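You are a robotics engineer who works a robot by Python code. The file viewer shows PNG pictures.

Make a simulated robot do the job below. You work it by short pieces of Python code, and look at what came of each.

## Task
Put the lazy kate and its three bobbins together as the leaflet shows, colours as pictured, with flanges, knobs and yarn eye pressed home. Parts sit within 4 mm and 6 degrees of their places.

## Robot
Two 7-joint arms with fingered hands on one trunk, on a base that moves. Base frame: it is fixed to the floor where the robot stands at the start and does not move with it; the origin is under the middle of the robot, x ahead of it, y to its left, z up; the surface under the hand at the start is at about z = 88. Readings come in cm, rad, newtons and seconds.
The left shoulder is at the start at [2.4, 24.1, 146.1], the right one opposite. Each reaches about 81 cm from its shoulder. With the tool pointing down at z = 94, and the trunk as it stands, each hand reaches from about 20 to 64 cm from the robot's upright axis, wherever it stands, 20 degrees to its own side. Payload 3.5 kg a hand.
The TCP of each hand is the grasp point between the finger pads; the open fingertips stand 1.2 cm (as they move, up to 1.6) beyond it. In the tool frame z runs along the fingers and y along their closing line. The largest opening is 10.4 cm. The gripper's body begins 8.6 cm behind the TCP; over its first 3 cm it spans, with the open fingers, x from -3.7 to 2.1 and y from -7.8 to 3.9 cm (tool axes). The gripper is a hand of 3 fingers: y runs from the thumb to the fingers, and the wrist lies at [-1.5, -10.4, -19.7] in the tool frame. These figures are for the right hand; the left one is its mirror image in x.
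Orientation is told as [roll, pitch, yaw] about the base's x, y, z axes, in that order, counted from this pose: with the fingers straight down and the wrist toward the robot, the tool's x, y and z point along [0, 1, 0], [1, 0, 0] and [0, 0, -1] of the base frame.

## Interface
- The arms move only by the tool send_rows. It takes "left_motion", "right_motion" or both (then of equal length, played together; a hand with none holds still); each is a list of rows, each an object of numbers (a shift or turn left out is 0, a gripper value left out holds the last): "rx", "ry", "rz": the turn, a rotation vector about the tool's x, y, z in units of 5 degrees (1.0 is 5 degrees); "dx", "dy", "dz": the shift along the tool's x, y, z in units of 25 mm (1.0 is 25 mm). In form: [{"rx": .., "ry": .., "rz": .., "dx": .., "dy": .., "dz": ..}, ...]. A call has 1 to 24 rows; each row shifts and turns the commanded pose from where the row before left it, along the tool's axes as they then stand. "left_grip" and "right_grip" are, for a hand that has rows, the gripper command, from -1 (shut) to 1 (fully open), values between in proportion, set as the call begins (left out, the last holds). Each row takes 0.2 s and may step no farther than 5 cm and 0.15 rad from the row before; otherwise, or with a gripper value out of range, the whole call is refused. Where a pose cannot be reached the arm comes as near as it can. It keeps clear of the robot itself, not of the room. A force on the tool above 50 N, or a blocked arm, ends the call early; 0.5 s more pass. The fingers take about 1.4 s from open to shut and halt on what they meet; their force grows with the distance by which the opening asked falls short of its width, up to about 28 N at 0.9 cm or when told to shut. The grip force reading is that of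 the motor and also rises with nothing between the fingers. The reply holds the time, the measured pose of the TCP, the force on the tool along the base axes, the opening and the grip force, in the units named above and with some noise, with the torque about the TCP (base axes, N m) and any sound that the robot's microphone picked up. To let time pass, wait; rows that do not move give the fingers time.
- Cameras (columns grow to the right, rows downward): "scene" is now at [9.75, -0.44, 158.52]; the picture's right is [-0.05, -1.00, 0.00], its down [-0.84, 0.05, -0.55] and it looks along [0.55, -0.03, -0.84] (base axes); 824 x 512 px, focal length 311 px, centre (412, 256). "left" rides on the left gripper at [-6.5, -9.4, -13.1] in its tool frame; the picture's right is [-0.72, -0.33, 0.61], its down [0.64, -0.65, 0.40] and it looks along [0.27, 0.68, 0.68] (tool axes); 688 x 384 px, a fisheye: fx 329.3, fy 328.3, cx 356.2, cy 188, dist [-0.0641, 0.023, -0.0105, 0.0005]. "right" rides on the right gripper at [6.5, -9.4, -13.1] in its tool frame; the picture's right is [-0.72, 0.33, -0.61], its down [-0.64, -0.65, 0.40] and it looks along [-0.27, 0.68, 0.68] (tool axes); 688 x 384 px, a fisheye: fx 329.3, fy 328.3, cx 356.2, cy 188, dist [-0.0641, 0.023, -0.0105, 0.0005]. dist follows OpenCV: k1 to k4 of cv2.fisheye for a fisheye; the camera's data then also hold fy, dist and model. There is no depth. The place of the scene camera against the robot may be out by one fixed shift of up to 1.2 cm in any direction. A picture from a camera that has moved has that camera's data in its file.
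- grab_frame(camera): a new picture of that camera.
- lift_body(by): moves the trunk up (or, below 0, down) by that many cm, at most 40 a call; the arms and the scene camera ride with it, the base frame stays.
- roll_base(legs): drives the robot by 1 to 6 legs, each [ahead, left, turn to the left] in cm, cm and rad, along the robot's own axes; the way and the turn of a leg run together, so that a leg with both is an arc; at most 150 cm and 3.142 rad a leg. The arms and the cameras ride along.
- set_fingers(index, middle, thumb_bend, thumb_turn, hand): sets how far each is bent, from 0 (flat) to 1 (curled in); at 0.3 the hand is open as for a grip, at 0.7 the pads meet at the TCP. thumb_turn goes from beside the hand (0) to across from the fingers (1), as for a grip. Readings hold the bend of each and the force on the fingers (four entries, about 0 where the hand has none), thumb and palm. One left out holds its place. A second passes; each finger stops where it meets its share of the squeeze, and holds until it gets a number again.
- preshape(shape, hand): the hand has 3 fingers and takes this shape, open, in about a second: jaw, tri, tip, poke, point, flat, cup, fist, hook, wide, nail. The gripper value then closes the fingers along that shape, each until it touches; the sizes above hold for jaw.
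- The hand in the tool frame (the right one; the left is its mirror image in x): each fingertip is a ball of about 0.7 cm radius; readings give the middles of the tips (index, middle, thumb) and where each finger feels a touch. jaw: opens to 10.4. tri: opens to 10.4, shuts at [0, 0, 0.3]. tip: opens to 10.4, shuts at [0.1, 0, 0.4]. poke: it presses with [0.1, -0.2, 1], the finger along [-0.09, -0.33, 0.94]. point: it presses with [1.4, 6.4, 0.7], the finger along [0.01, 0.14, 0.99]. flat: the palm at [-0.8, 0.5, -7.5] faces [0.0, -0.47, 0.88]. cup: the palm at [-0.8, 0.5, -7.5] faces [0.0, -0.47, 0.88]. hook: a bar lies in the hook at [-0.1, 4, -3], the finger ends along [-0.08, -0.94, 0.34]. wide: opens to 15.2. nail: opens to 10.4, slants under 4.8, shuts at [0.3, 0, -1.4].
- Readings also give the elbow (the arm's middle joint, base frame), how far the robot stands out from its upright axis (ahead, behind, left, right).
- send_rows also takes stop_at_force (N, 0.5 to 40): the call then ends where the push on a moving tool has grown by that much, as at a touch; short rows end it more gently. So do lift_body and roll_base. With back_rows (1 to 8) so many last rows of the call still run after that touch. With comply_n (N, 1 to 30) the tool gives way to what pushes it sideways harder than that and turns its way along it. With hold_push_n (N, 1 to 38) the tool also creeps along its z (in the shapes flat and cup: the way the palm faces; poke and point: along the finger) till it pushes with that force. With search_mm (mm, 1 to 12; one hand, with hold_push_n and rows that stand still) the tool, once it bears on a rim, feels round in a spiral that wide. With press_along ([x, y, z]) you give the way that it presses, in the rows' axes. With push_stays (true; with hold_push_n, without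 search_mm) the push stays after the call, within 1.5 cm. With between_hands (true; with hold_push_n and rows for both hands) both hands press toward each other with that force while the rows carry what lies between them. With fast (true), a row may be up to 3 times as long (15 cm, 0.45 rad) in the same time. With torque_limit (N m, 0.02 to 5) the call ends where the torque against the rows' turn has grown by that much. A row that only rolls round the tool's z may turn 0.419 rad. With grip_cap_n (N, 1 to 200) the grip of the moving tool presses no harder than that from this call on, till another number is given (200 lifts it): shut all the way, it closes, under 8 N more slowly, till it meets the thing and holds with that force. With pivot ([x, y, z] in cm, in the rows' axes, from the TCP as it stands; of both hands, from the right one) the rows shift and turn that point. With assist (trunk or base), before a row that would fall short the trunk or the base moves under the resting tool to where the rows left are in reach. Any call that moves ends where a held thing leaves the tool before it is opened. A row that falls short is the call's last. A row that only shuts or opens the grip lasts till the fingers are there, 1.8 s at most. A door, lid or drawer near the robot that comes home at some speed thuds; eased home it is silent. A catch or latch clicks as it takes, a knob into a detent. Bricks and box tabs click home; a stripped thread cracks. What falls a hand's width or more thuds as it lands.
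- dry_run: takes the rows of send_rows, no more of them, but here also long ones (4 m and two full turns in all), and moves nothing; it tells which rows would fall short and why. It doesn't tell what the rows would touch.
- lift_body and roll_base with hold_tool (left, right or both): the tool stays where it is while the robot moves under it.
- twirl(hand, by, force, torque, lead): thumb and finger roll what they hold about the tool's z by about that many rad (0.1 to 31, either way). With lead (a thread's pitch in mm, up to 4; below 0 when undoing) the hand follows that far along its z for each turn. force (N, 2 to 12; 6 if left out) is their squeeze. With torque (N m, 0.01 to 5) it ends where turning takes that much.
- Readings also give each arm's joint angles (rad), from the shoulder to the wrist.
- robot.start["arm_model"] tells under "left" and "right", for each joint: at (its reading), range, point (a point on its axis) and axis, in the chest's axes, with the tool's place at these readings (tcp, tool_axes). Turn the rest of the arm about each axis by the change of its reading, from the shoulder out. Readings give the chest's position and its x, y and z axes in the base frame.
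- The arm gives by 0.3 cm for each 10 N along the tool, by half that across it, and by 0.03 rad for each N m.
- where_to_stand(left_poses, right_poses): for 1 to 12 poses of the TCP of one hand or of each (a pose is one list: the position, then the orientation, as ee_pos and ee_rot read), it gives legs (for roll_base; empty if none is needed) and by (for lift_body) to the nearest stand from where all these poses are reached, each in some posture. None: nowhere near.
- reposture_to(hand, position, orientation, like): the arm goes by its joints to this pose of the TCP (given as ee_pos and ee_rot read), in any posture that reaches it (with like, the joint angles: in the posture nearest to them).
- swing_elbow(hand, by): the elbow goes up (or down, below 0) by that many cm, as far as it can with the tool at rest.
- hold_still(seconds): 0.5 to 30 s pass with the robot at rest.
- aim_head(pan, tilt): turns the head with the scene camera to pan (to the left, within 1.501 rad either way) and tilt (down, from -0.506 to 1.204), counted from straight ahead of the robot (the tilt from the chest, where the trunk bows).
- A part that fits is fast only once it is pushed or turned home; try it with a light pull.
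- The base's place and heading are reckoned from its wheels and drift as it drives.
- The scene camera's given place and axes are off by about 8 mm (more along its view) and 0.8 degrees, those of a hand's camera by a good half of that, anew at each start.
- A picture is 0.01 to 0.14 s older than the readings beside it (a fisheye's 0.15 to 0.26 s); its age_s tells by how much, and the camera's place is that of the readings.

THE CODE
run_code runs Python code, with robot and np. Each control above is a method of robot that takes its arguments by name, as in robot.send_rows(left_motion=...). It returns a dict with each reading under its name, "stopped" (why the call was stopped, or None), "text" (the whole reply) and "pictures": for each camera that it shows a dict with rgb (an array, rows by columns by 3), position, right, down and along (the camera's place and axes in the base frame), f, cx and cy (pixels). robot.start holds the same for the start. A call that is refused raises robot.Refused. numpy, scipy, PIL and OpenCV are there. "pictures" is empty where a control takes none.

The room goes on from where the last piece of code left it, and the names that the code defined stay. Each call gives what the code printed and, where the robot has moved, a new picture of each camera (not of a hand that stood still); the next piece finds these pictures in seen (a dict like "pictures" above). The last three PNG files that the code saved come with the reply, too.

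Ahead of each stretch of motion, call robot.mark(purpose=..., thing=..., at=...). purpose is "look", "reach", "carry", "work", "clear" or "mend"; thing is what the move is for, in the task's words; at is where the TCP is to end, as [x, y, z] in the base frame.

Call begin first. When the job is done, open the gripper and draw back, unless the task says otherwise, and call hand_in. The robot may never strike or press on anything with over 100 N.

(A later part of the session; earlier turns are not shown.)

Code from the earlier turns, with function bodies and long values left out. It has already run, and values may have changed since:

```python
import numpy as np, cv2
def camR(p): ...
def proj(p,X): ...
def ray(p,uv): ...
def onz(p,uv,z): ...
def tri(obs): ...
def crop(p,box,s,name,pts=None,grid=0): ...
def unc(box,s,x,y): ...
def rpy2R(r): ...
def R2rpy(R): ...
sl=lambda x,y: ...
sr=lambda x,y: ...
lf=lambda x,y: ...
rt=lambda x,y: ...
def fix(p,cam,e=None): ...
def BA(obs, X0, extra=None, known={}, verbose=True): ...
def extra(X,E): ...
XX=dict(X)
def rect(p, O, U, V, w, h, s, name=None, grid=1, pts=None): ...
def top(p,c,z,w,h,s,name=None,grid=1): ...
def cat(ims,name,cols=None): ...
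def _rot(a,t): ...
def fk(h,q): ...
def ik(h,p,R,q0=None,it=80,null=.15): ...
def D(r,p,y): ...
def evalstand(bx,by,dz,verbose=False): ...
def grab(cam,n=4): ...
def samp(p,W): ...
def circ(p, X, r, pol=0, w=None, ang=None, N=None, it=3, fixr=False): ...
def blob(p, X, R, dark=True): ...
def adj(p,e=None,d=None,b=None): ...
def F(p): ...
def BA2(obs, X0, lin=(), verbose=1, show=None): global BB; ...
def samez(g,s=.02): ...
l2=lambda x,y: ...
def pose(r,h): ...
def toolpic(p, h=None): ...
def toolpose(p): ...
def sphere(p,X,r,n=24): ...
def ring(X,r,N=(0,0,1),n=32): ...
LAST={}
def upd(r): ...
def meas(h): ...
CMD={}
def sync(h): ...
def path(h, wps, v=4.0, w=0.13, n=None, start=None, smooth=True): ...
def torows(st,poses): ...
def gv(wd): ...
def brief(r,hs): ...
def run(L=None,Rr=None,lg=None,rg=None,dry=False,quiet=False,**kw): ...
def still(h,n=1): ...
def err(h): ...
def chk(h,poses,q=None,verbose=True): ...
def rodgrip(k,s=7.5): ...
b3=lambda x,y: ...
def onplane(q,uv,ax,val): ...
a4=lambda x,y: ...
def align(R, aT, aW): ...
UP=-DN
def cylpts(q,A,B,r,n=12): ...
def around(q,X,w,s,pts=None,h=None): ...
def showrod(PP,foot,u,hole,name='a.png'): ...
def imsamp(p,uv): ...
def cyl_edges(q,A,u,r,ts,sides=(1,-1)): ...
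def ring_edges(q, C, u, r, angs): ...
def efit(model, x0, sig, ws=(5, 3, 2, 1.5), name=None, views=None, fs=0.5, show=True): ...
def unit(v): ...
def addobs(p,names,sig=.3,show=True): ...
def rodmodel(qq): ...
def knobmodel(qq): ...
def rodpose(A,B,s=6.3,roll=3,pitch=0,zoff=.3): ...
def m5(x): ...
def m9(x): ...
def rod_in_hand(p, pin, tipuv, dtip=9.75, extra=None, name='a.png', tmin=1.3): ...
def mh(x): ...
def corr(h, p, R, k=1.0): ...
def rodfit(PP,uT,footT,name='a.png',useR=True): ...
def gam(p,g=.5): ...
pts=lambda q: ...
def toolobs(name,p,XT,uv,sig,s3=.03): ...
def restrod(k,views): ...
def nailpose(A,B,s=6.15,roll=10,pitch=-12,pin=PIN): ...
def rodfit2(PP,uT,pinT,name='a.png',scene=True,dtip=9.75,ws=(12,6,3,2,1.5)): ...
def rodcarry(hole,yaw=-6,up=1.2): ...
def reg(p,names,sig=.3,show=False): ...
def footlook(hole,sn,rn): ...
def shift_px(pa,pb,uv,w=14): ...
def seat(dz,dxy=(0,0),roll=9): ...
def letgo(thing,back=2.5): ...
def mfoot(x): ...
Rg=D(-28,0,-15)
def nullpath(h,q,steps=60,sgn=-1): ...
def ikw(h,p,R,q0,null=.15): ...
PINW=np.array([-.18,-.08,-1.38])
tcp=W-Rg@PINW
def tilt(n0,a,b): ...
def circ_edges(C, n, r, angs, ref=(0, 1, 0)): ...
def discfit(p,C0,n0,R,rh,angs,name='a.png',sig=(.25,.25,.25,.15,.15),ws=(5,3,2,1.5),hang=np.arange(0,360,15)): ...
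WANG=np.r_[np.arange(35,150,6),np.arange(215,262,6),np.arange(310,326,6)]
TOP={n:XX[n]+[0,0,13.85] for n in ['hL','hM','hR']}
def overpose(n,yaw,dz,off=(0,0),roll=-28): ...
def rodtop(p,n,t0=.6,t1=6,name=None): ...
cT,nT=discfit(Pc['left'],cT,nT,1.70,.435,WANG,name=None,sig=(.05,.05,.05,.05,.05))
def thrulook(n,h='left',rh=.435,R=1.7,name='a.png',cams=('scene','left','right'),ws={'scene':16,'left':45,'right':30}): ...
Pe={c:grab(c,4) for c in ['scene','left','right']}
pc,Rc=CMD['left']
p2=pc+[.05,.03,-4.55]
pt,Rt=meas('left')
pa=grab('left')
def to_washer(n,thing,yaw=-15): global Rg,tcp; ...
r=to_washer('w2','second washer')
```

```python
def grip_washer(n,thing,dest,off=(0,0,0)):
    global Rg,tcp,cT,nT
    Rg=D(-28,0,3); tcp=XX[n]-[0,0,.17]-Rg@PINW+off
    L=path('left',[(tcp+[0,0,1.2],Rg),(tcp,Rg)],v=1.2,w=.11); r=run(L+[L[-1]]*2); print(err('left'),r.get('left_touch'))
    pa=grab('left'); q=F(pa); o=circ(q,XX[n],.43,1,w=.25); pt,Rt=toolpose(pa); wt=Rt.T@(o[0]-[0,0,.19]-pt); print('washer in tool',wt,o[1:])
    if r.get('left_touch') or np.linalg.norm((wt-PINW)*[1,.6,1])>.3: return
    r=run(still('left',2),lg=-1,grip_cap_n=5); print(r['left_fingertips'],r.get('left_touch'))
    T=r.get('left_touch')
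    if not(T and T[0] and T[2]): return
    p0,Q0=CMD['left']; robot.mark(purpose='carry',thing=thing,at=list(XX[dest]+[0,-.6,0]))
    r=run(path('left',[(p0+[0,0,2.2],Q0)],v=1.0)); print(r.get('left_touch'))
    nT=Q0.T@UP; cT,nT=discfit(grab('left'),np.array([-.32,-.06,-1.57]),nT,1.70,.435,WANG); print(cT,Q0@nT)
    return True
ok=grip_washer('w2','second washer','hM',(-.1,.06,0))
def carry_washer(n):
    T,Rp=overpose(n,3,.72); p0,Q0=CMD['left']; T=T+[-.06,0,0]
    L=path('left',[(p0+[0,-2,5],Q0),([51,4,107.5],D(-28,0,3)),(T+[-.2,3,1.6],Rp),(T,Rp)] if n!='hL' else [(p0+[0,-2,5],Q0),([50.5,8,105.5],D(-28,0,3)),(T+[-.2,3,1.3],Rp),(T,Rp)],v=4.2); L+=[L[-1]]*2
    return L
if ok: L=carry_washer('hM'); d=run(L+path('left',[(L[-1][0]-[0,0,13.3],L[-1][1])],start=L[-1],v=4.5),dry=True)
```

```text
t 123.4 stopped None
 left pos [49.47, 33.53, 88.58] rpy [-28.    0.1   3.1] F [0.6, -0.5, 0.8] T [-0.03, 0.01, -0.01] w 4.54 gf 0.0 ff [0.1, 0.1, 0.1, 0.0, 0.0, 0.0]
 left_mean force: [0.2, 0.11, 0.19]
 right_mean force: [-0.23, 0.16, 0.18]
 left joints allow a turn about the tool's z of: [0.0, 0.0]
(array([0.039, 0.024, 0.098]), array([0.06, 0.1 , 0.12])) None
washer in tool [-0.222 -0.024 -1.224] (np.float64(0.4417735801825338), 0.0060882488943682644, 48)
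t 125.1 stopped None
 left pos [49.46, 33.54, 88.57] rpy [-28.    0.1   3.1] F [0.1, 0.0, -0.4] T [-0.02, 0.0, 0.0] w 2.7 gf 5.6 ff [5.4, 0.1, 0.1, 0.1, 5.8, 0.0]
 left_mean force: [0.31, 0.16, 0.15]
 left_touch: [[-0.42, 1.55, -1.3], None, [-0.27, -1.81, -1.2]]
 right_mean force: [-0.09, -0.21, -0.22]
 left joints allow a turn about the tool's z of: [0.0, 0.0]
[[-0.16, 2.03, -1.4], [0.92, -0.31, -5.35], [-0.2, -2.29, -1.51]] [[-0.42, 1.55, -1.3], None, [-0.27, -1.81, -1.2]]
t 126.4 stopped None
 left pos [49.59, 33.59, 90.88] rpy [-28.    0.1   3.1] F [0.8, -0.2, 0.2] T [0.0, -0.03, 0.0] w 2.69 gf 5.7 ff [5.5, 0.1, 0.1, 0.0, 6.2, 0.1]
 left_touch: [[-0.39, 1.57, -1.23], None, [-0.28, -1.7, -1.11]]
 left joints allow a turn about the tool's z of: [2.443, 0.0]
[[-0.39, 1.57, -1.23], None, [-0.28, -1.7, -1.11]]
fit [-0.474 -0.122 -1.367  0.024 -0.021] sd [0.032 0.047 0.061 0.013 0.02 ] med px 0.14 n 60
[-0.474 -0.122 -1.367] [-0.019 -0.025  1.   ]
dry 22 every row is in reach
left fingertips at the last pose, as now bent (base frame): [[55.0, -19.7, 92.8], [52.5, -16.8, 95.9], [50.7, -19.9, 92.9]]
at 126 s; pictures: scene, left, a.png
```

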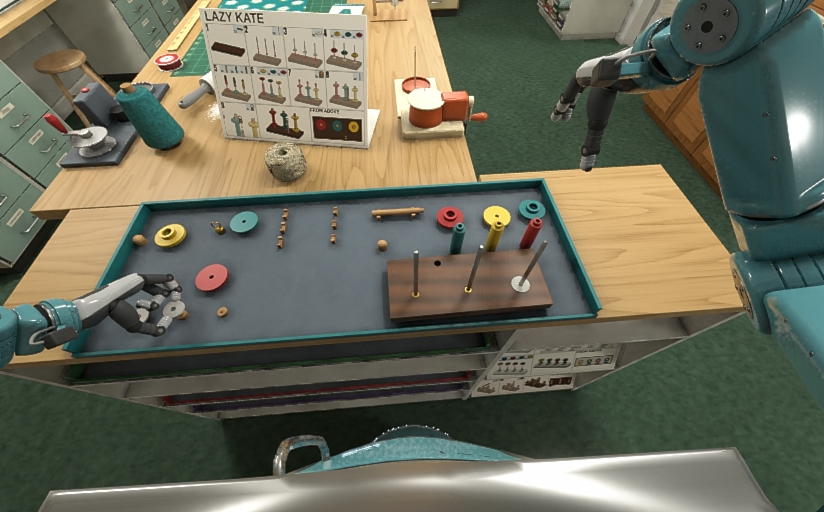

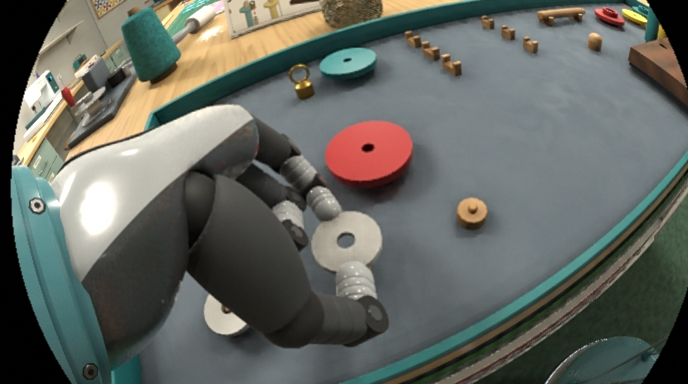

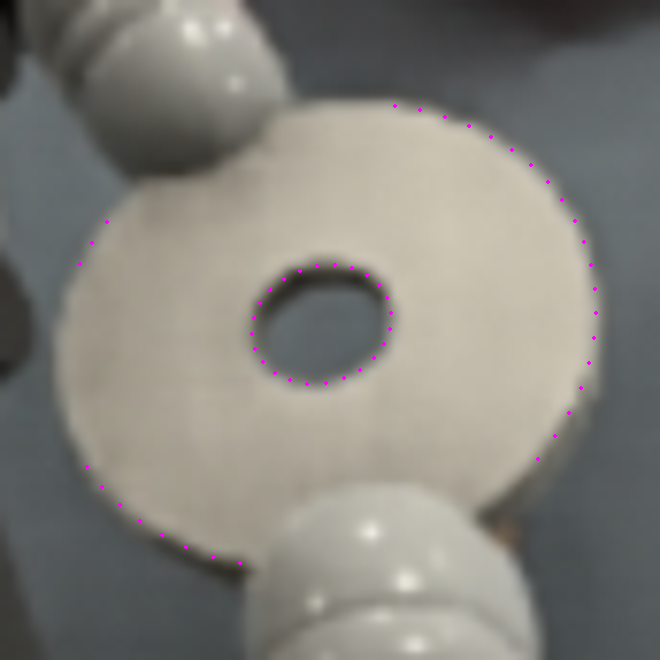

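```python
p0,Q0=CMD['left']
r=run(path('left',[(p0+[0,-2,2.5],Q0),([50.7,12,97],Q0)],v=4.0)); print(r.get('left_touch'),r['left_fingertips'])
cT2,nT2=discfit(grab('left'),cT,nT,1.70,.435,WANG); print(cT2-cT,Q0@nT2)
```

```text
t 128.4 stopped None
 left pos [50.8, 12.04, 97.06] rpy [-27.8   0.1   3.1] F [-0.6, 0.1, -0.3] T [0.01, -0.01, 0.01] w 2.64 gf 4.9 ff [5.0, 0.1, 0.0, 0.1, 5.7, 0.0]
 left_touch: [[-0.44, 1.51, -1.29], None, [-0.3, -1.75, -1.06]]
 left joints allow a turn about the tool's z of: [0.349, -1.92]
[[-0.44, 1.51, -1.29], None, [-0.3, -1.75, -1.06]] [[-0.16, 2.03, -1.4], [0.89, -0.32, -5.7], [-0.2, -2.29, -1.51]]
fit [-0.47  -0.077 -1.267 -0.005 -0.02 ] sd [0.03  0.045 0.061 0.012 0.02 ] med px 0.12 n 60
[0.004 0.045 0.1  ] [-0.039 -0.021  0.999]
at 128 s; pictures: scene, left, a.png
```

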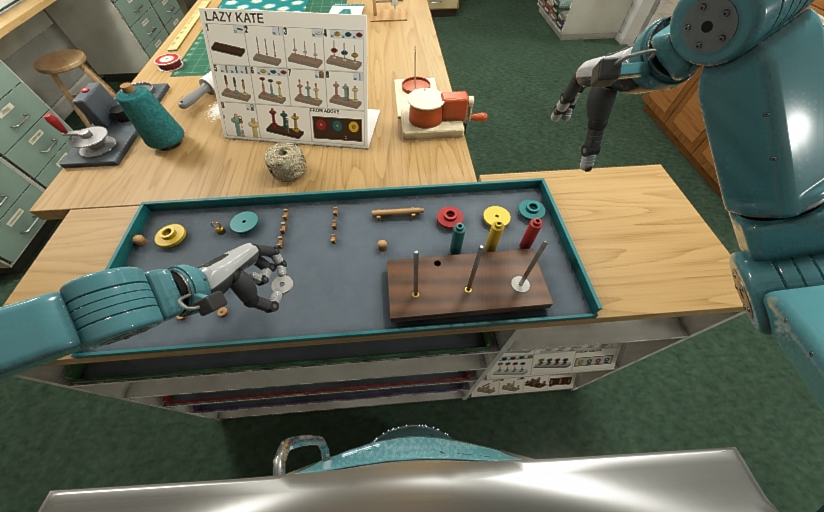

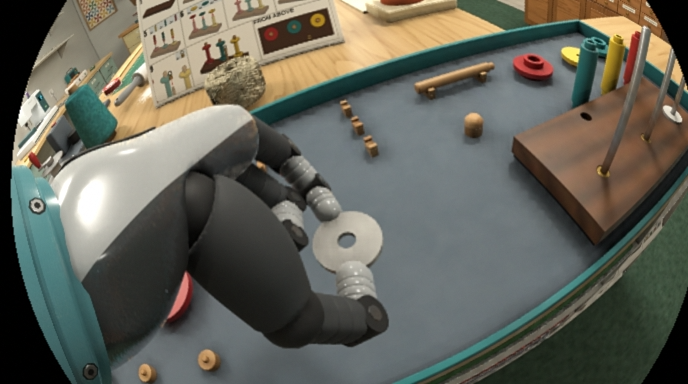

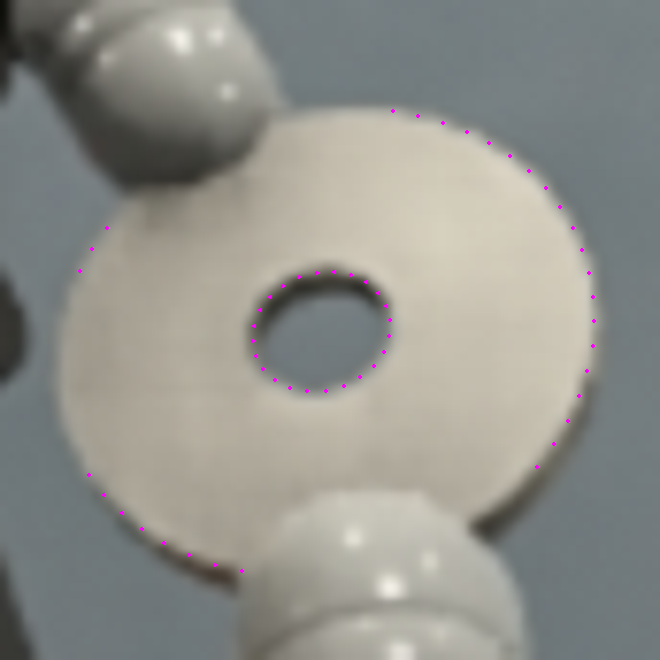

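```python
cT,nT=cT2,nT2
robot.mark(purpose='carry',thing='second washer',at=list(XX['hL']+[0,-.6,0]))
T,Rp=overpose('hL',3,.8); T=T+[-.03,0,0]
L=path('left',[([51.3,0,104.2],Rp),(T+[-.1,2.5,1.0],Rp),(T,Rp)],v=4.2); L+=[L[-1]]*2
r=run(L); pt,Rt=meas('left'); print(r.get('left_touch'),err('left'))
cT,nT=discfit(grab('left'),cT,nT,1.70,.435,WANG,name=None,sig=(.1,.1,.1,.05,.05)); print(cT,pt+Rt@cT-TOP['hL'],Rt@nT)
Pd=thrulook('hL',cams=('scene','left'))
```

```text
t 130.3 stopped None
 left pos [51.97, -10.38, 104.77] rpy [-29.1   2.3   3.2] F [-0.2, -0.4, 1.0] T [-0.01, 0.01, 0.02] w 2.61 gf 5.2 ff [5.0, 0.0, 0.1, 0.0, 6.6, 0.1]
 left_mean force: [-0.05, -0.39, 0.13]
 left_touch: [[-0.45, 1.5, -1.28], None, [-0.17, -1.69, -1.01]]
 right_mean force: [-0.14, 0.02, 0.3]
 left joints allow a turn about the tool's z of: [1.222, -1.396]
[[-0.45, 1.5, -1.28], None, [-0.17, -1.69, -1.01]] (array([ 0.012,  0.073, -0.169]), array([ 0.1 , -0.06,  0.05]))
fit [-0.467 -0.08  -1.224 -0.029 -0.037] sd [0.025 0.036 0.049 0.013 0.019] med px 0.13 n 60
[-0.467 -0.08  -1.224] [-0.023  0.052  0.592] [-0.039  0.025  0.999]
at 130 s; pictures: scene, left, a.png
```

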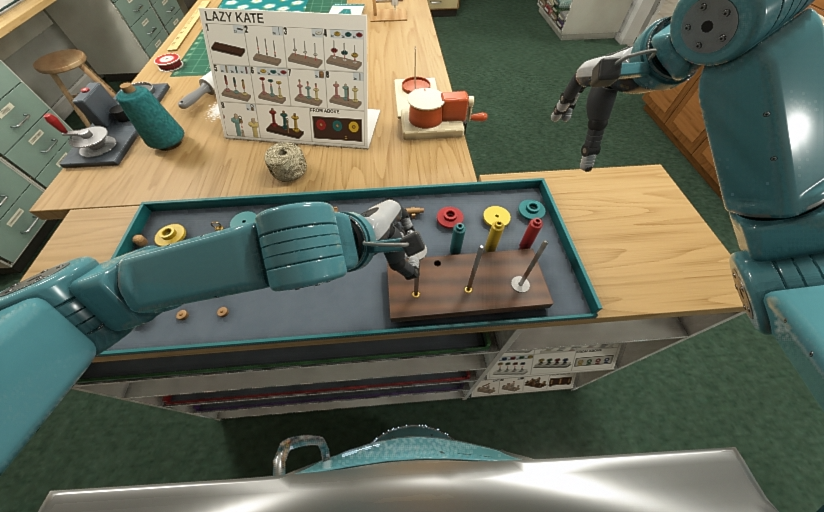

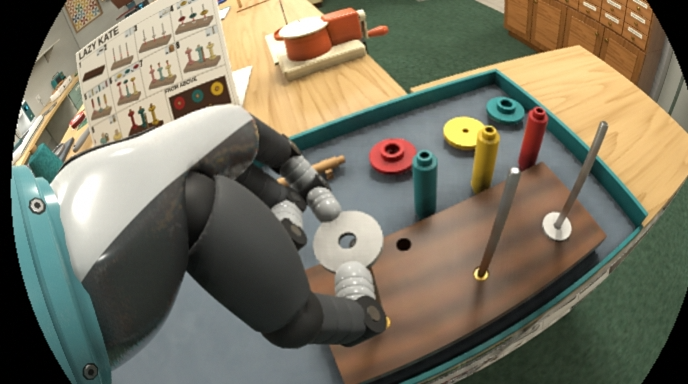

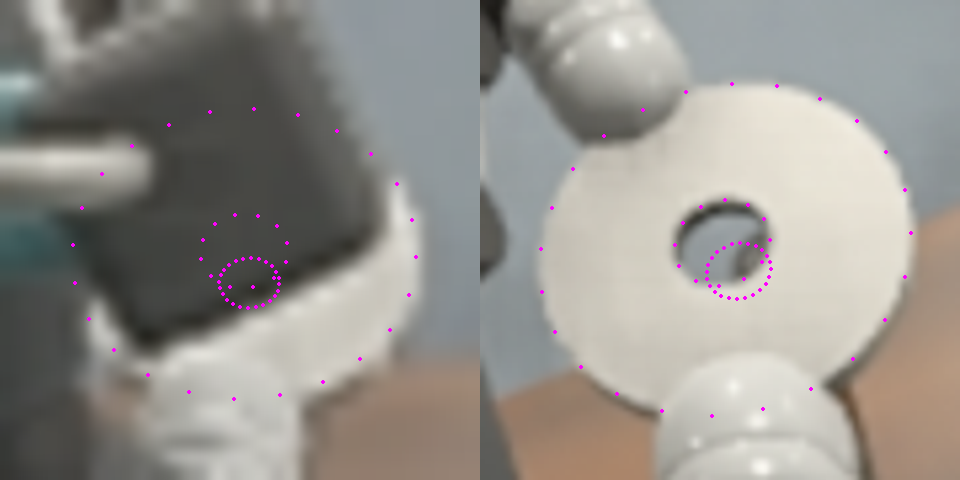

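```python
pl=grab('left',8); q0=F(pl); q=reg(pl,['hP','coreT','coreY','coreR','botR','topY'],show=True)
pt,Rt=toolpose(pl); print(pt,LAST['left_ee_pos'])
cat([around(gam(q,.8),TOP['hL'],20,12,proj(q,ring(TOP['hL'],.3,n=24))),around(q,TOP['hM'],20,12,cylpts(q,XX['hM'],TOP['hM'],.35,40)),around(q,TOP['hR'],20,12,cylpts(q,XX['hR'],TOP['hR'],.35,40)),around(q,XX['hL']+[0,0,4],30,8,cylpts(q,XX['hL'],TOP['hL'],.35,40))],'a.png',2)
```

```text
left hP [-0.06 -0.27] 0.71 0.012 48
left coreT [ 0.02 -0.23] 0.41 0.012 48
left coreY [ 0.09 -0.33] 0.41 0.017 48
left coreR [ 0.13 -0.47] 0.42 0.014 48
left botR [-0.01 -0.33] 0.94 0.024 48
left topY [ 0.02 -0.38] 0.38 0.009 48
reg left 6 [-0.01  0.05  0.04] [-0.04 -0.4   0.15] px 0.3
[ 52.095 -10.28  104.752] [51.97, -10.38, 104.77]
at 130 s; pictures: a.png
```

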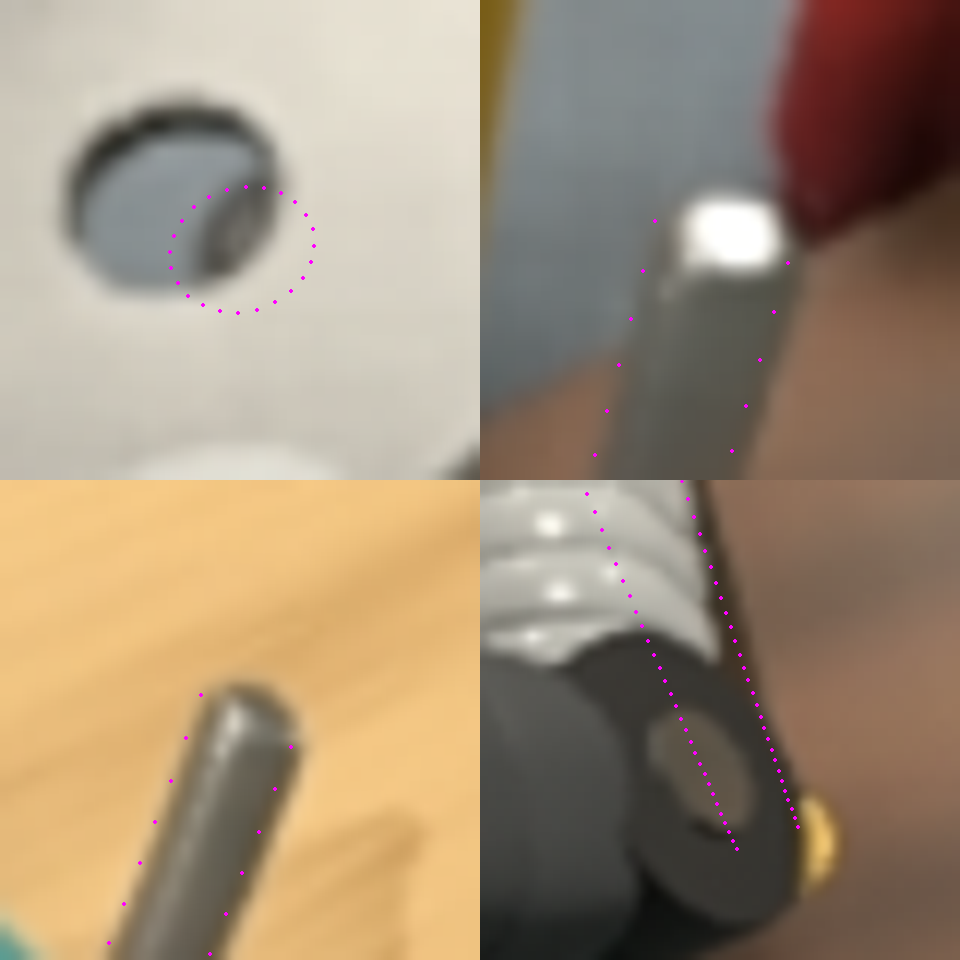

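```python
r=run(still('left',2),quiet=True); print(r.get('left_touch'),r['left_ee_pos'])
pl=grab('left',8); q=reg(pl,['hP','coreT','coreY','coreR','botR','topY'],show=True)
def held(p,h='left'):
    # world pose of the held part from a registered picture
    q=F(p); qt=toolpic(p); Rw=camR(q)@camR(qt).T
    return q['position']+Rw@(cT-qt['position']),Rw@nT
cT,nT=discfit(pl,cT,nT,1.70,.435,WANG,name=None,sig=(.1,.1,.1,.05,.05)); C,N=held(pl); print(cT,C-TOP['hL'],N)
around(gam(q,.8),C,20,16,np.vstack([proj(q,ring(TOP['hL'],.3,n=24)),proj(q,ring(C,.435,N,12))])).save('a.png')
```

```text
[[-0.36, 1.53, -1.23], None, [-0.18, -1.62, -1.04]] [51.95, -10.35, 104.76]
left hP [ 0.01 -0.08] 0.71 0.012 48
left coreT [ 0.07 -0.06] 0.42 0.013 48
left coreY [ 0.1  -0.15] 0.4 0.012 48
left coreR [ 0.08 -0.2 ] 0.4 0.017 48
left botR [ 0.12 -0.12] 0.97 0.012 48
left topY [ 0.07 -0.2 ] 0.38 0.014 48
reg left 6 [-0.    0.03  0.06] [-0.07 -0.09  0.02] px 0.38
fit [-0.467 -0.069 -1.231 -0.035 -0.012] sd [0.022 0.032 0.043 0.014 0.018] med px 0.12 n 60
[-0.467 -0.069 -1.231] [-0.019  0.116  0.52 ] [-0.052  0.059  0.997]
at 131 s; pictures: scene, a.png
```

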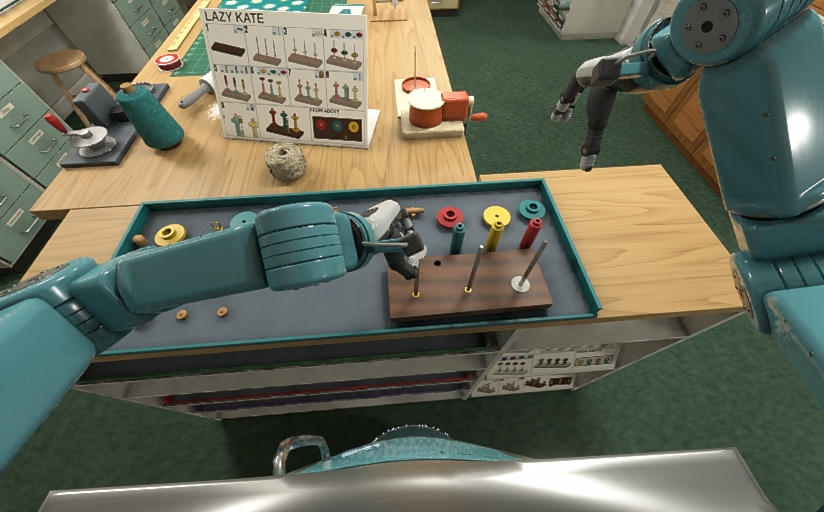

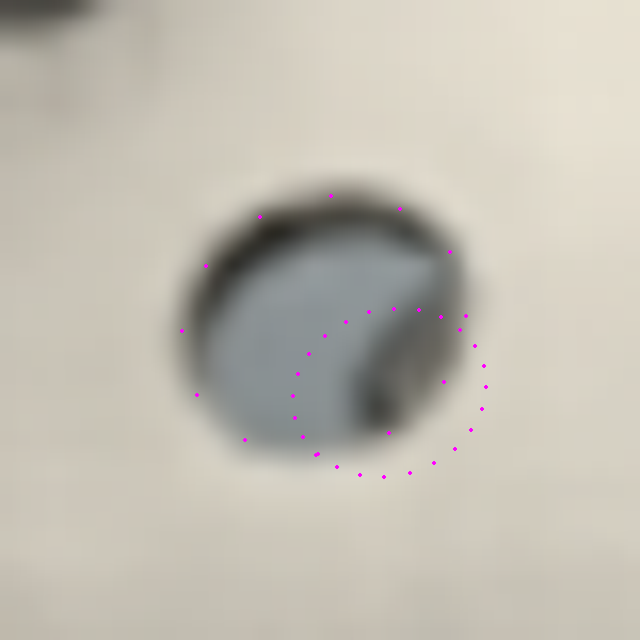

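```python
TOP={n:XX[n]+[0,0,13.95] for n in ['hL','hM','hR']}
pc,Rc=CMD['left']; p1=pc+[0,0,.35]; p2=p1+[.02,-.11,0]
r=run([(p1,Rc)]+[(p2,Rc)]*4,quiet=True); print(r.get('left_touch'),r['left_ee_pos'])
def look_through(n,names,R=1.70,rh=.435,angs=None):
    global cT,nT
    pl=grab('left',8); q=reg(pl,names)
    cT,nT=discfit(pl,cT,nT,R,rh,WANG if angs is None else angs,name=None,sig=(.1,.1,.1,.03,.03)); C,N=held(pl); print(cT,'off',C-TOP[n],N)
    around(gam(q,.8),C,20,16,np.vstack([proj(q,ring(TOP[n]-[0,0,.07],.35,n=24)),proj(q,ring(C,rh,N,12))])).save('a.png'); return C-TOP[n]
off=look_through('hL',['hP','coreT','coreY','coreR','botR','topY'])
```

```text
[[-0.41, 1.53, -1.26], None, [-0.19, -1.72, -0.93]] [52.05, -10.45, 105.25]
reg left 6 [-0.05  0.16  0.01] [-0.06 -0.22  0.04] px 0.33
fit [-0.458 -0.065 -1.198  0.044  0.002] sd [0.023 0.034 0.045 0.014 0.016] med px 0.12 n 60
[-0.458 -0.065 -1.198] off [ 0.049 -0.063  0.812] [-0.047  0.016  0.999]
at 132 s; pictures: scene, left, a.png
```

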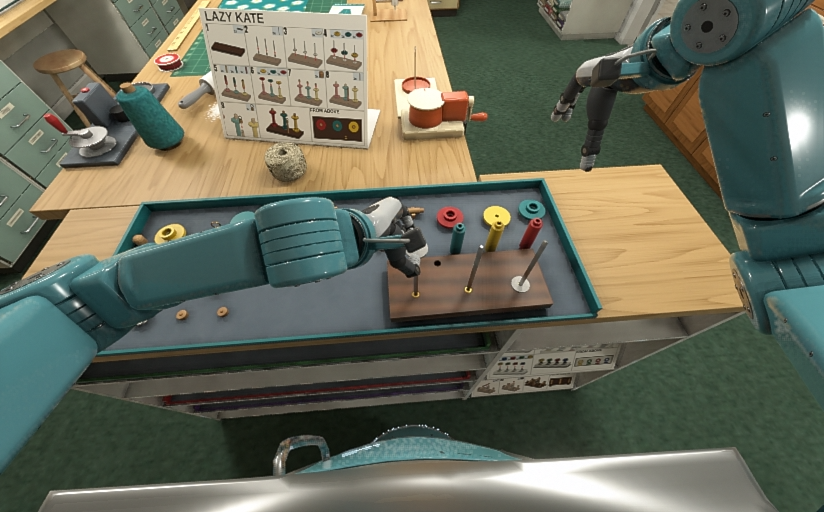

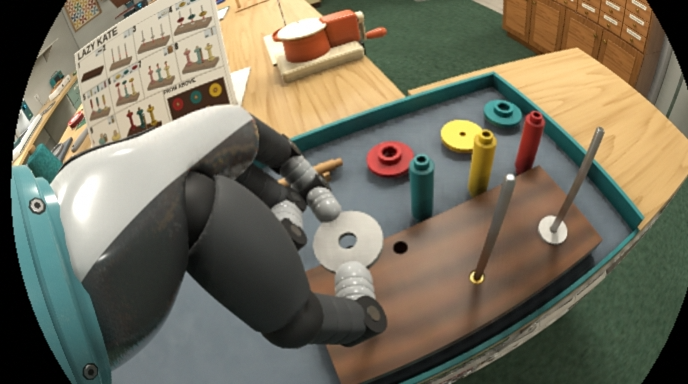

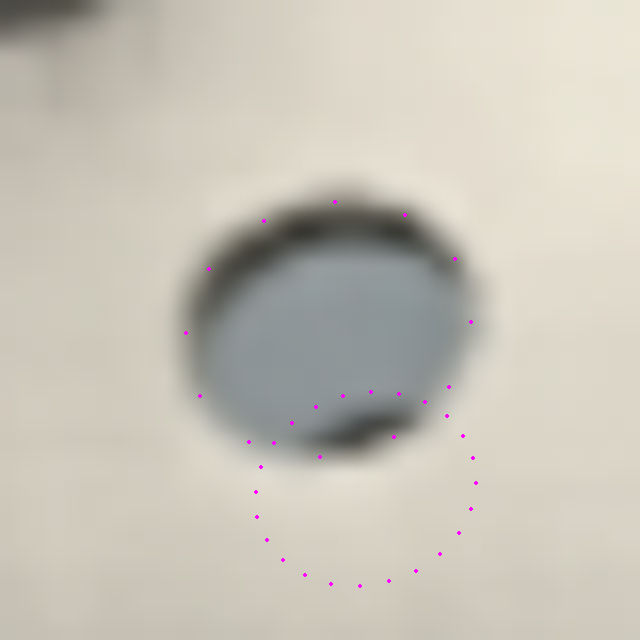

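```python
pc,Rc=CMD['left']; p1=pc+[-.1,.02,-.15]; p2=p1+[0,0,-1.4]
r=run([(p1,Rc)]+path('left',[(p2,Rc)],v=.4,start=(p1,Rc))+[(p2,Rc)],stop_at_force=2.5); pt,Rt=meas('left'); print(pt+Rt@cT-TOP['hL'],r.get('left_touch'))
crop(grab('left'),(290,180,410,300),6,'a.png')
```

```text
t 133.7 stopped None
 left pos [52.06, -10.36, 103.62] rpy [-29.2   2.4   3. ] F [-0.4, 0.9, 0.4] T [-0.02, 0.02, 0.04] w 2.51 gf 4.9 ff [5.3, 0.1, 0.0, 0.1, 6.9, 0.1]
 left_touch: [[-0.43, 1.6, -1.19], None, [-0.19, -1.72, -0.96]]
 left joints allow a turn about the tool's z of: [1.222, -1.396]
[-0.013 -0.089 -0.631] [[-0.43, 1.6, -1.19], None, [-0.19, -1.72, -0.96]]
at 134 s; pictures: scene, left, a.png
```

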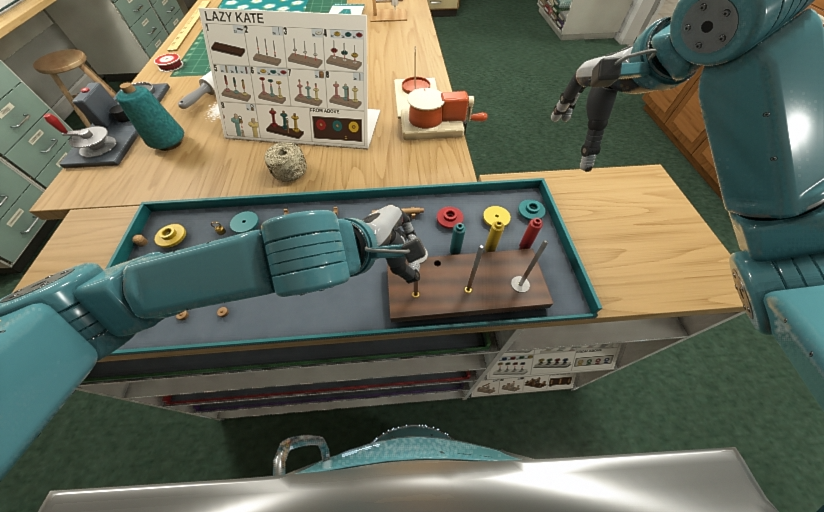

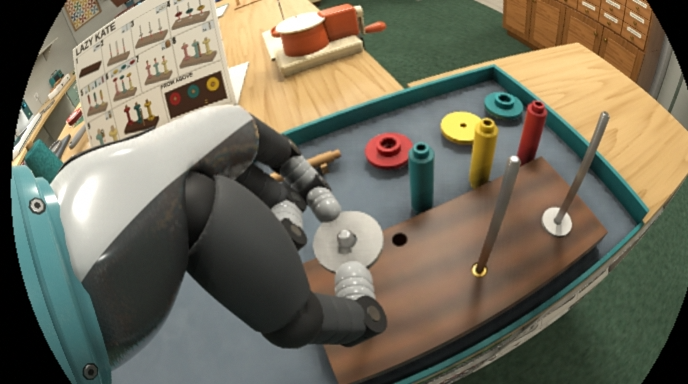

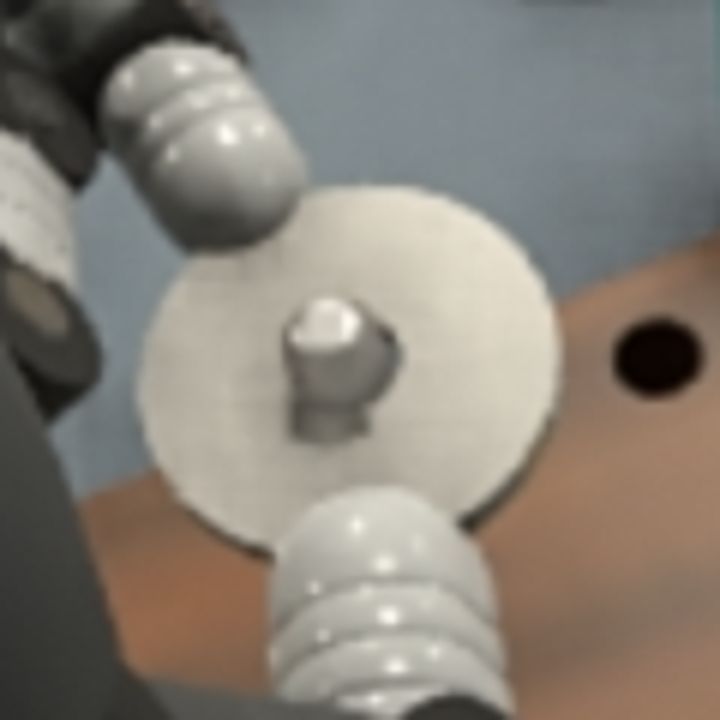

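```python
def slide_release(n,thing,zT=91.55,w=4.6,v=2.0):
    pc,Rc=CMD['left']; C=pc+Rc@cT; pm,Rm=meas('left'); p2=pc.copy(); p2[2]=zT
    r=run(path('left',[(p2+[0,0,2],Rc)],v=v)+path('left',[(p2,Rc)],v=.8,start=(p2+[0,0,2],Rc))); pt,Rt=meas('left'); print(pt+Rt@cT-XX[n],r.get('left_touch'))
    robot.mark(purpose='clear',thing=thing,at=list(pt+[0,1,8]))
    r=run(still('left',1),lg=gv(w),quiet=True); print(r.get('left_touch'),r['left_wrist_force'])
    crop(grab('left'),(230,120,470,330),3,'b.png')
slide_release('hL','second washer')
r=to_washer('w1','third washer',-18)
```

```text
t 136.4 stopped None
 left pos [51.99, -10.54, 91.64] rpy [-29.    2.4   3. ] F [0.1, 2.0, 1.5] T [0.03, 0.01, -0.02] w 2.5 gf 5.5 ff [6.0, 0.0, 0.0, 0.1, 7.7, 0.0]
 left_touch: [[-0.39, 1.6, -1.21], None, [-0.17, -1.72, -0.84]]
 left joints allow a turn about the tool's z of: [6.109, -1.92]
[ 0.098 -0.091  1.269] [[-0.39, 1.6, -1.21], None, [-0.17, -1.72, -0.84]]
None [0.8, -0.1, 0.0]
dry 16 every row is in reach
left fingertips at the last pose, as now bent (base frame): [[52.0, 40.5, 91.8], [49.5, 43.9, 94.3], [46.2, 42.5, 91.9]]
t 141.4 stopped None
 left pos [48.95, 41.01, 90.41] rpy [-28.1   0.2 -18. ] F [0.4, -1.0, -0.4] T [-0.02, 0.02, 0.02] w 4.6 gf 0.1 ff [0.0, 0.1, 0.0, 0.0, 0.1, 0.0]
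 left joints allow a turn about the tool's z of: [0.524, -0.524]
(array([ 0.111,  0.097, -0.047]), array([-0.06,  0.17, -0.03])) [0.84, 1.374, -1.415, 1.131, 2.726, -0.911, -1.127] [[-0.08, 2.94, -1.43], [0.92, -0.34, -4.82], [-0.11, -3.04, -1.5]]
[-0.017  0.162  0.   ] (np.float64(1.708267088706904), 0.012049076476579046, 48)
at 141 s; pictures: scene, left, b.png, a.png
```

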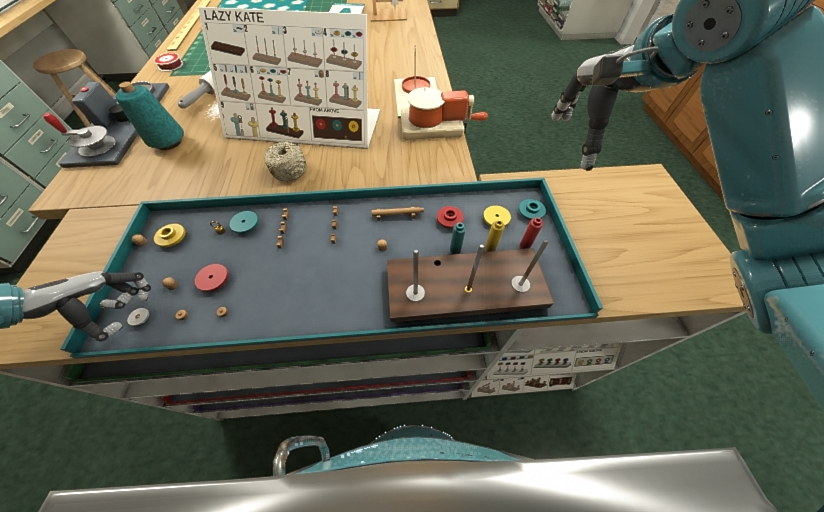

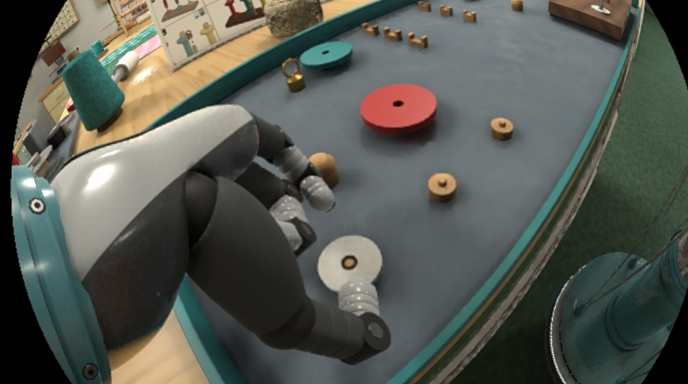

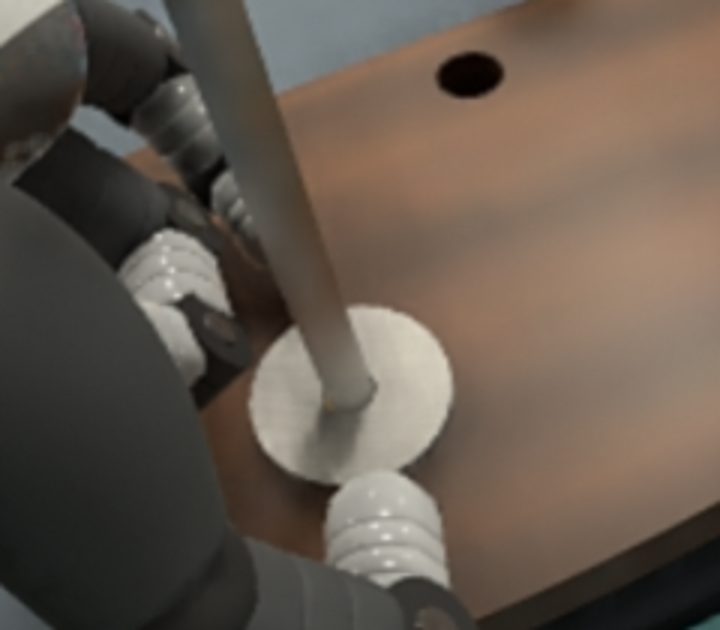

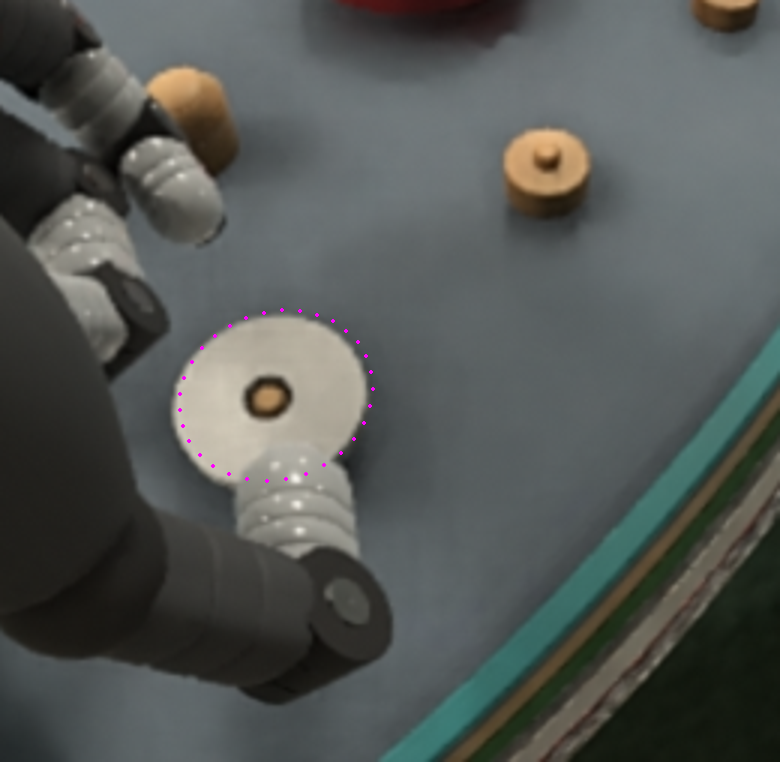

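```python
def grip_washer2(n,thing,dest,yaw,off=(0,0,0)):
    global Rg,tcp,cT,nT
    Rg=D(-28,0,yaw); tcp=XX[n]-[0,0,.19]-Rg@PINW+off
    L=path('left',[(tcp+[0,0,1.0],Rg),(tcp,Rg)],v=1.2,w=.11)
    d=run(L,dry=True)
    if 'every row' not in d['text']: return
    robot.mark(purpose='reach',thing=thing,at=list(tcp))
    r=run(L+[L[-1]]*2); print(err('left'),r.get('left_touch'))
    pa=grab('left'); q=F(pa); o=circ(q,XX[n],.43,1,w=.25); pt,Rt=toolpose(pa); wt=Rt.T@(o[0]-[0,0,.19]-pt); print('washer in tool',wt,o[1:])
    if r.get('left_touch') or np.linalg.norm((wt-PINW)*[1,.6,1])>.3: return
    r=run(still('left',2),lg=-1,grip_cap_n=5); print(r['left_fingertips'],r.get('left_touch'))
    T=r.get('left_touch')
    if not(T and T[0] and T[2]): return
    p0,Q0=CMD['left']; robot.mark(purpose='carry',thing=thing,at=list(XX[dest]+[0,-.6,0]))
    r=run(path('left',[(p0+[0,0,2.2],Q0)],v=1.0)); print(r.get('left_touch'))
    nT=Q0.T@UP; cT,nT=discfit(grab('left'),np.array([-.32,-.06,-1.57]),nT,1.70,.435,WANG); print(cT,Q0@nT)
    return True
print(CMD['left'][0],R2rpy(CMD['left'][1]),tcp)
print(grip_washer2('w1','third washer','hM',-18,off=(-0.08,0.03,0)))
```

```text
[48.936 40.926 90.464] [-0.489  0.    -0.314] [48.936 40.926 88.464]
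dry 2 every row is in reach
left fingertips at the last pose, as now bent (base frame): [[51.9, 40.6, 89.8], [49.5, 44.0, 92.3], [46.1, 42.5, 89.9]]
t 142.2 stopped None
 left pos [48.92, 40.94, 88.5] rpy [-28.1   0.2 -18. ] F [-0.2, 0.1, 0.7] T [-0.02, -0.01, -0.01] w 4.6 gf 0.0 ff [0.0, 0.1, 0.1, 0.1, 0.0, 0.0]
 left_mean force: [-0.13, 0.41, -0.45]
 right_mean force: [0.13, 0.53, 0.16]
 left joints allow a turn about the tool's z of: [0.349, -0.524]
(array([0.238, 0.117, 0.043]), array([ 0.04,  0.26, -0.19])) None
washer in tool [-0.254 -0.136 -1.291] (np.float64(0.4399100594087589), 0.006309802971412648, 48)
t 143.7 stopped None
 left pos [48.92, 40.96, 88.51] rpy [-28.1   0.2 -18. ] F [0.3, 0.9, 0.2] T [0.0, -0.02, 0.03] w 2.6 gf 5.4 ff [5.5, 0.1, 0.0, 0.1, 5.6, 0.0]
 left_mean force: [0.07, -0.06, -0.11]
 left_touch: [[-0.26, 1.5, -1.31], None, [-0.2, -1.67, -1.5]]
 right_mean force: [-0.16, -0.02, -0.14]
 left joints allow a turn about the tool's z of: [0.349, -0.524]
[[-0.22, 1.92, -1.33], [0.93, -0.28, -5.07], [-0.19, -2.19, -1.49]] [[-0.26, 1.5, -1.31], None, [-0.2, -1.67, -1.5]]
t 144.8 stopped None
 left pos [48.89, 41.06, 90.74] rpy [-28.    0.2 -18.1] F [-0.7, 1.1, -0.1] T [0.03, 0.02, 0.01] w 2.51 gf 5.1 ff [6.3, 0.0, 0.0, 0.0, 6.1, 0.0]
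 left_touch: [[-0.25, 1.47, -1.28], None, [-0.23, -1.54, -1.53]]
 left joints allow a turn about the tool's z of: [0.524, -0.524]
[[-0.25, 1.47, -1.28], None, [-0.23, -1.54, -1.53]]
fit [-0.415 -0.065 -1.463  0.002  0.014] sd [0.031 0.045 0.058 0.011 0.017] med px 0.13 n 60
[-0.415 -0.065 -1.463] [ 0.013 -0.007  1.   ]
True
at 145 s; pictures: scene, left, a.png
```

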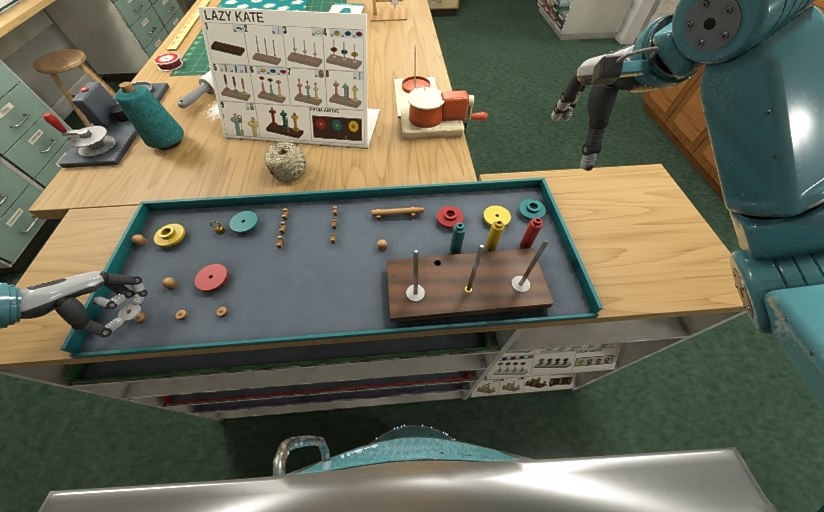

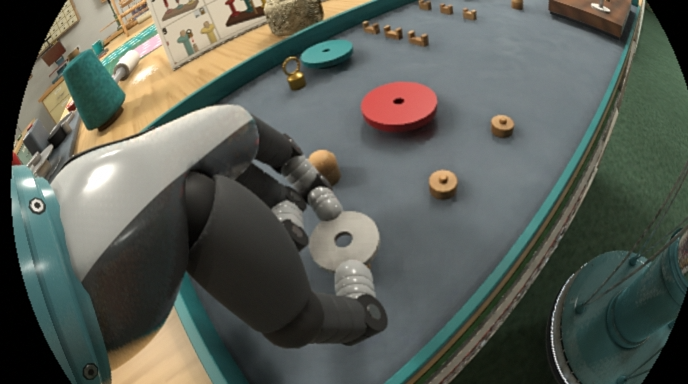

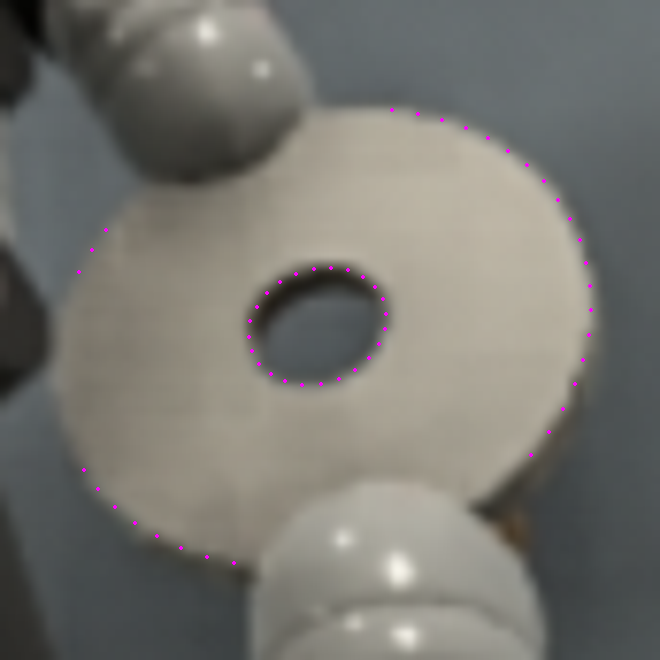

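```python
n='hM'
T,Rp=overpose(n,3,.92); p0,Q0=CMD['left']; T=T+[-.06,0,0]
L=path('left',[(p0+[0,-2,5],Q0),([51,10,106.5],D(-28,0,-6)),([51.5,-8,107.6],D(-28,0,0)),(T+[-.2,3,1.6],Rp),(T,Rp)],v=4.2); L+=[L[-1]]*3
d=run(L,dry=True)
print(chk('left',L))
```

```text
dry 21 every row is in reach
left fingertips at the last pose, as now bent (base frame): [[54.9, -19.9, 106.4], [52.3, -17.0, 109.5], [50.7, -20.0, 106.4]]
[48.9 40.3 92.9] [-28.   0. -18.] err 0.00 mg 0.38 [ 0.33  1.4  -0.73  1.25  2.48 -0.93 -0.94] elbow [ 19.  44. 123.]
[48.9 38.6 96.1] [-28.   0. -18.] err 0.00 mg 0.43 [ 0.02  1.47 -0.39  1.41  2.44 -0.89 -0.82] elbow [ 18.  45. 125.]
[49.  36.1 98.2] [-28.   0. -16.] err 0.00 mg 0.31 [ 0.17  1.6  -0.62  1.58  2.56 -0.74 -0.8 ] elbow [ 18.  45. 129.]
[ 49.2  32.9 100.1] [-28.   0. -15.] err 0.00 mg 0.41 [ 0.5   1.65 -0.91  1.74  2.46 -0.64 -0.62] elbow [ 17.  45. 130.]
[ 49.5  29.2 101.8] [-28.   0. -13.] err 0.00 mg 0.60 [ 0.66  1.66 -1.02  1.9   2.26 -0.57 -0.36] elbow [ 17.  45. 130.]
[ 49.9  25.2 103.3] [-28.   0. -12.] err 0.00 mg 0.47 [ 0.68  1.65 -0.98  2.04  1.99 -0.52 -0.01] elbow [ 17.  45. 130.]
[ 50.3  20.9 104.5] [-28.   0. -10.] err 0.00 mg 0.34 [ 0.67  1.6  -0.91  2.17  1.65 -0.53  0.4 ] elbow [ 18.  45. 129.]
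[ 50.6  16.7 105.5] [-28.   0.  -9.] err 0.00 mg 0.24 [ 0.68  1.5  -0.86  2.28  1.34 -0.64  0.76] elbow [ 19.  45. 127.]
[ 50.9  12.5 106.2] [-28.   0.  -7.] err 0.00 mg 0.16 [ 0.72  1.36 -0.84  2.36  1.12 -0.8   1.02] elbow [ 22.  44. 124.]
[ 51.1   8.6 106.6] [-28.   0.  -6.] err 0.00 mg 0.11 [ 0.77  1.21 -0.85  2.41  0.97 -0.97  1.19] elbow [ 25.  43. 121.]
[ 51.2   4.7 107. ] [-28.   0.  -4.] err 0.00 mg 0.08 [ 0.84  1.05 -0.92  2.44  0.85 -1.13  1.33] elbow [ 29.  40. 118.]
[ 51.2   0.7 107.3] [-28.   0.  -3.] err 0.00 mg 0.07 [ 0.93  0.89 -1.02  2.44  0.74 -1.27  1.46] elbow [ 33.  37. 117.]
[ 51.3  -3.3 107.5] [-28.   0.  -2.] err 0.00 mg 0.10 [ 1.03  0.74 -1.15  2.42  0.66 -1.37  1.6 ] elbow [ 36.  34. 117.]
[ 51.5  -7.3 107.6] [-28.   0.  -0.] err 0.00 mg 0.15 [ 1.12  0.59 -1.26  2.36  0.6  -1.44  1.72] elbow [ 40.  30. 117.]
[ 51.8 -11.2 107.5] [-28.  -0.   1.] err 0.00 mg 0.23 [ 1.18  0.45 -1.34  2.28  0.55 -1.49  1.81] elbow [ 42.  26. 117.]
[ 52.4 -15.2 107. ] [-28.  -1.   2.] err 0.00 mg 0.34 [ 1.21  0.3  -1.39  2.17  0.5  -1.52  1.87] elbow [ 43.  22. 117.]
[ 52.8 -18.9 106. ] [-28.  -1.   3.] err 0.00 mg 0.46 [ 1.19  0.18 -1.41  2.05  0.45 -1.53  1.88] elbow [ 44.  18. 116.]
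[ 52.9 -20.4 105. ] [-28.  -1.   3.] err 0.00 mg 0.48 [ 1.15  0.13 -1.42  2.    0.4  -1.52  1.86] elbow [ 43.  17. 115.]
[ 52.9 -20.4 105. ] [-28.  -1.   3.] err 0.00 mg 0.48 [ 1.14  0.13 -1.41  2.    0.4  -1.53  1.85] elbow [ 43.  17. 115.]
[ 52.9 -20.4 105. ] [-28.  -1.   3.] err 0.00 mg 0.47 [ 1.13  0.13 -1.4   2.    0.39 -1.53  1.85] elbow [ 43.  17. 115.]
[ 52.9 -20.4 105. ] [-28.  -1.   3.] err 0.00 mg 0.47 [ 1.13  0.12 -1.4   2.    0.39 -1.53  1.84] elbow [ 43.  17. 115.]
(np.float64(5.086594077577442e-14), np.float64(0.0729692165804754))
at 145 s; pictures: scene
```

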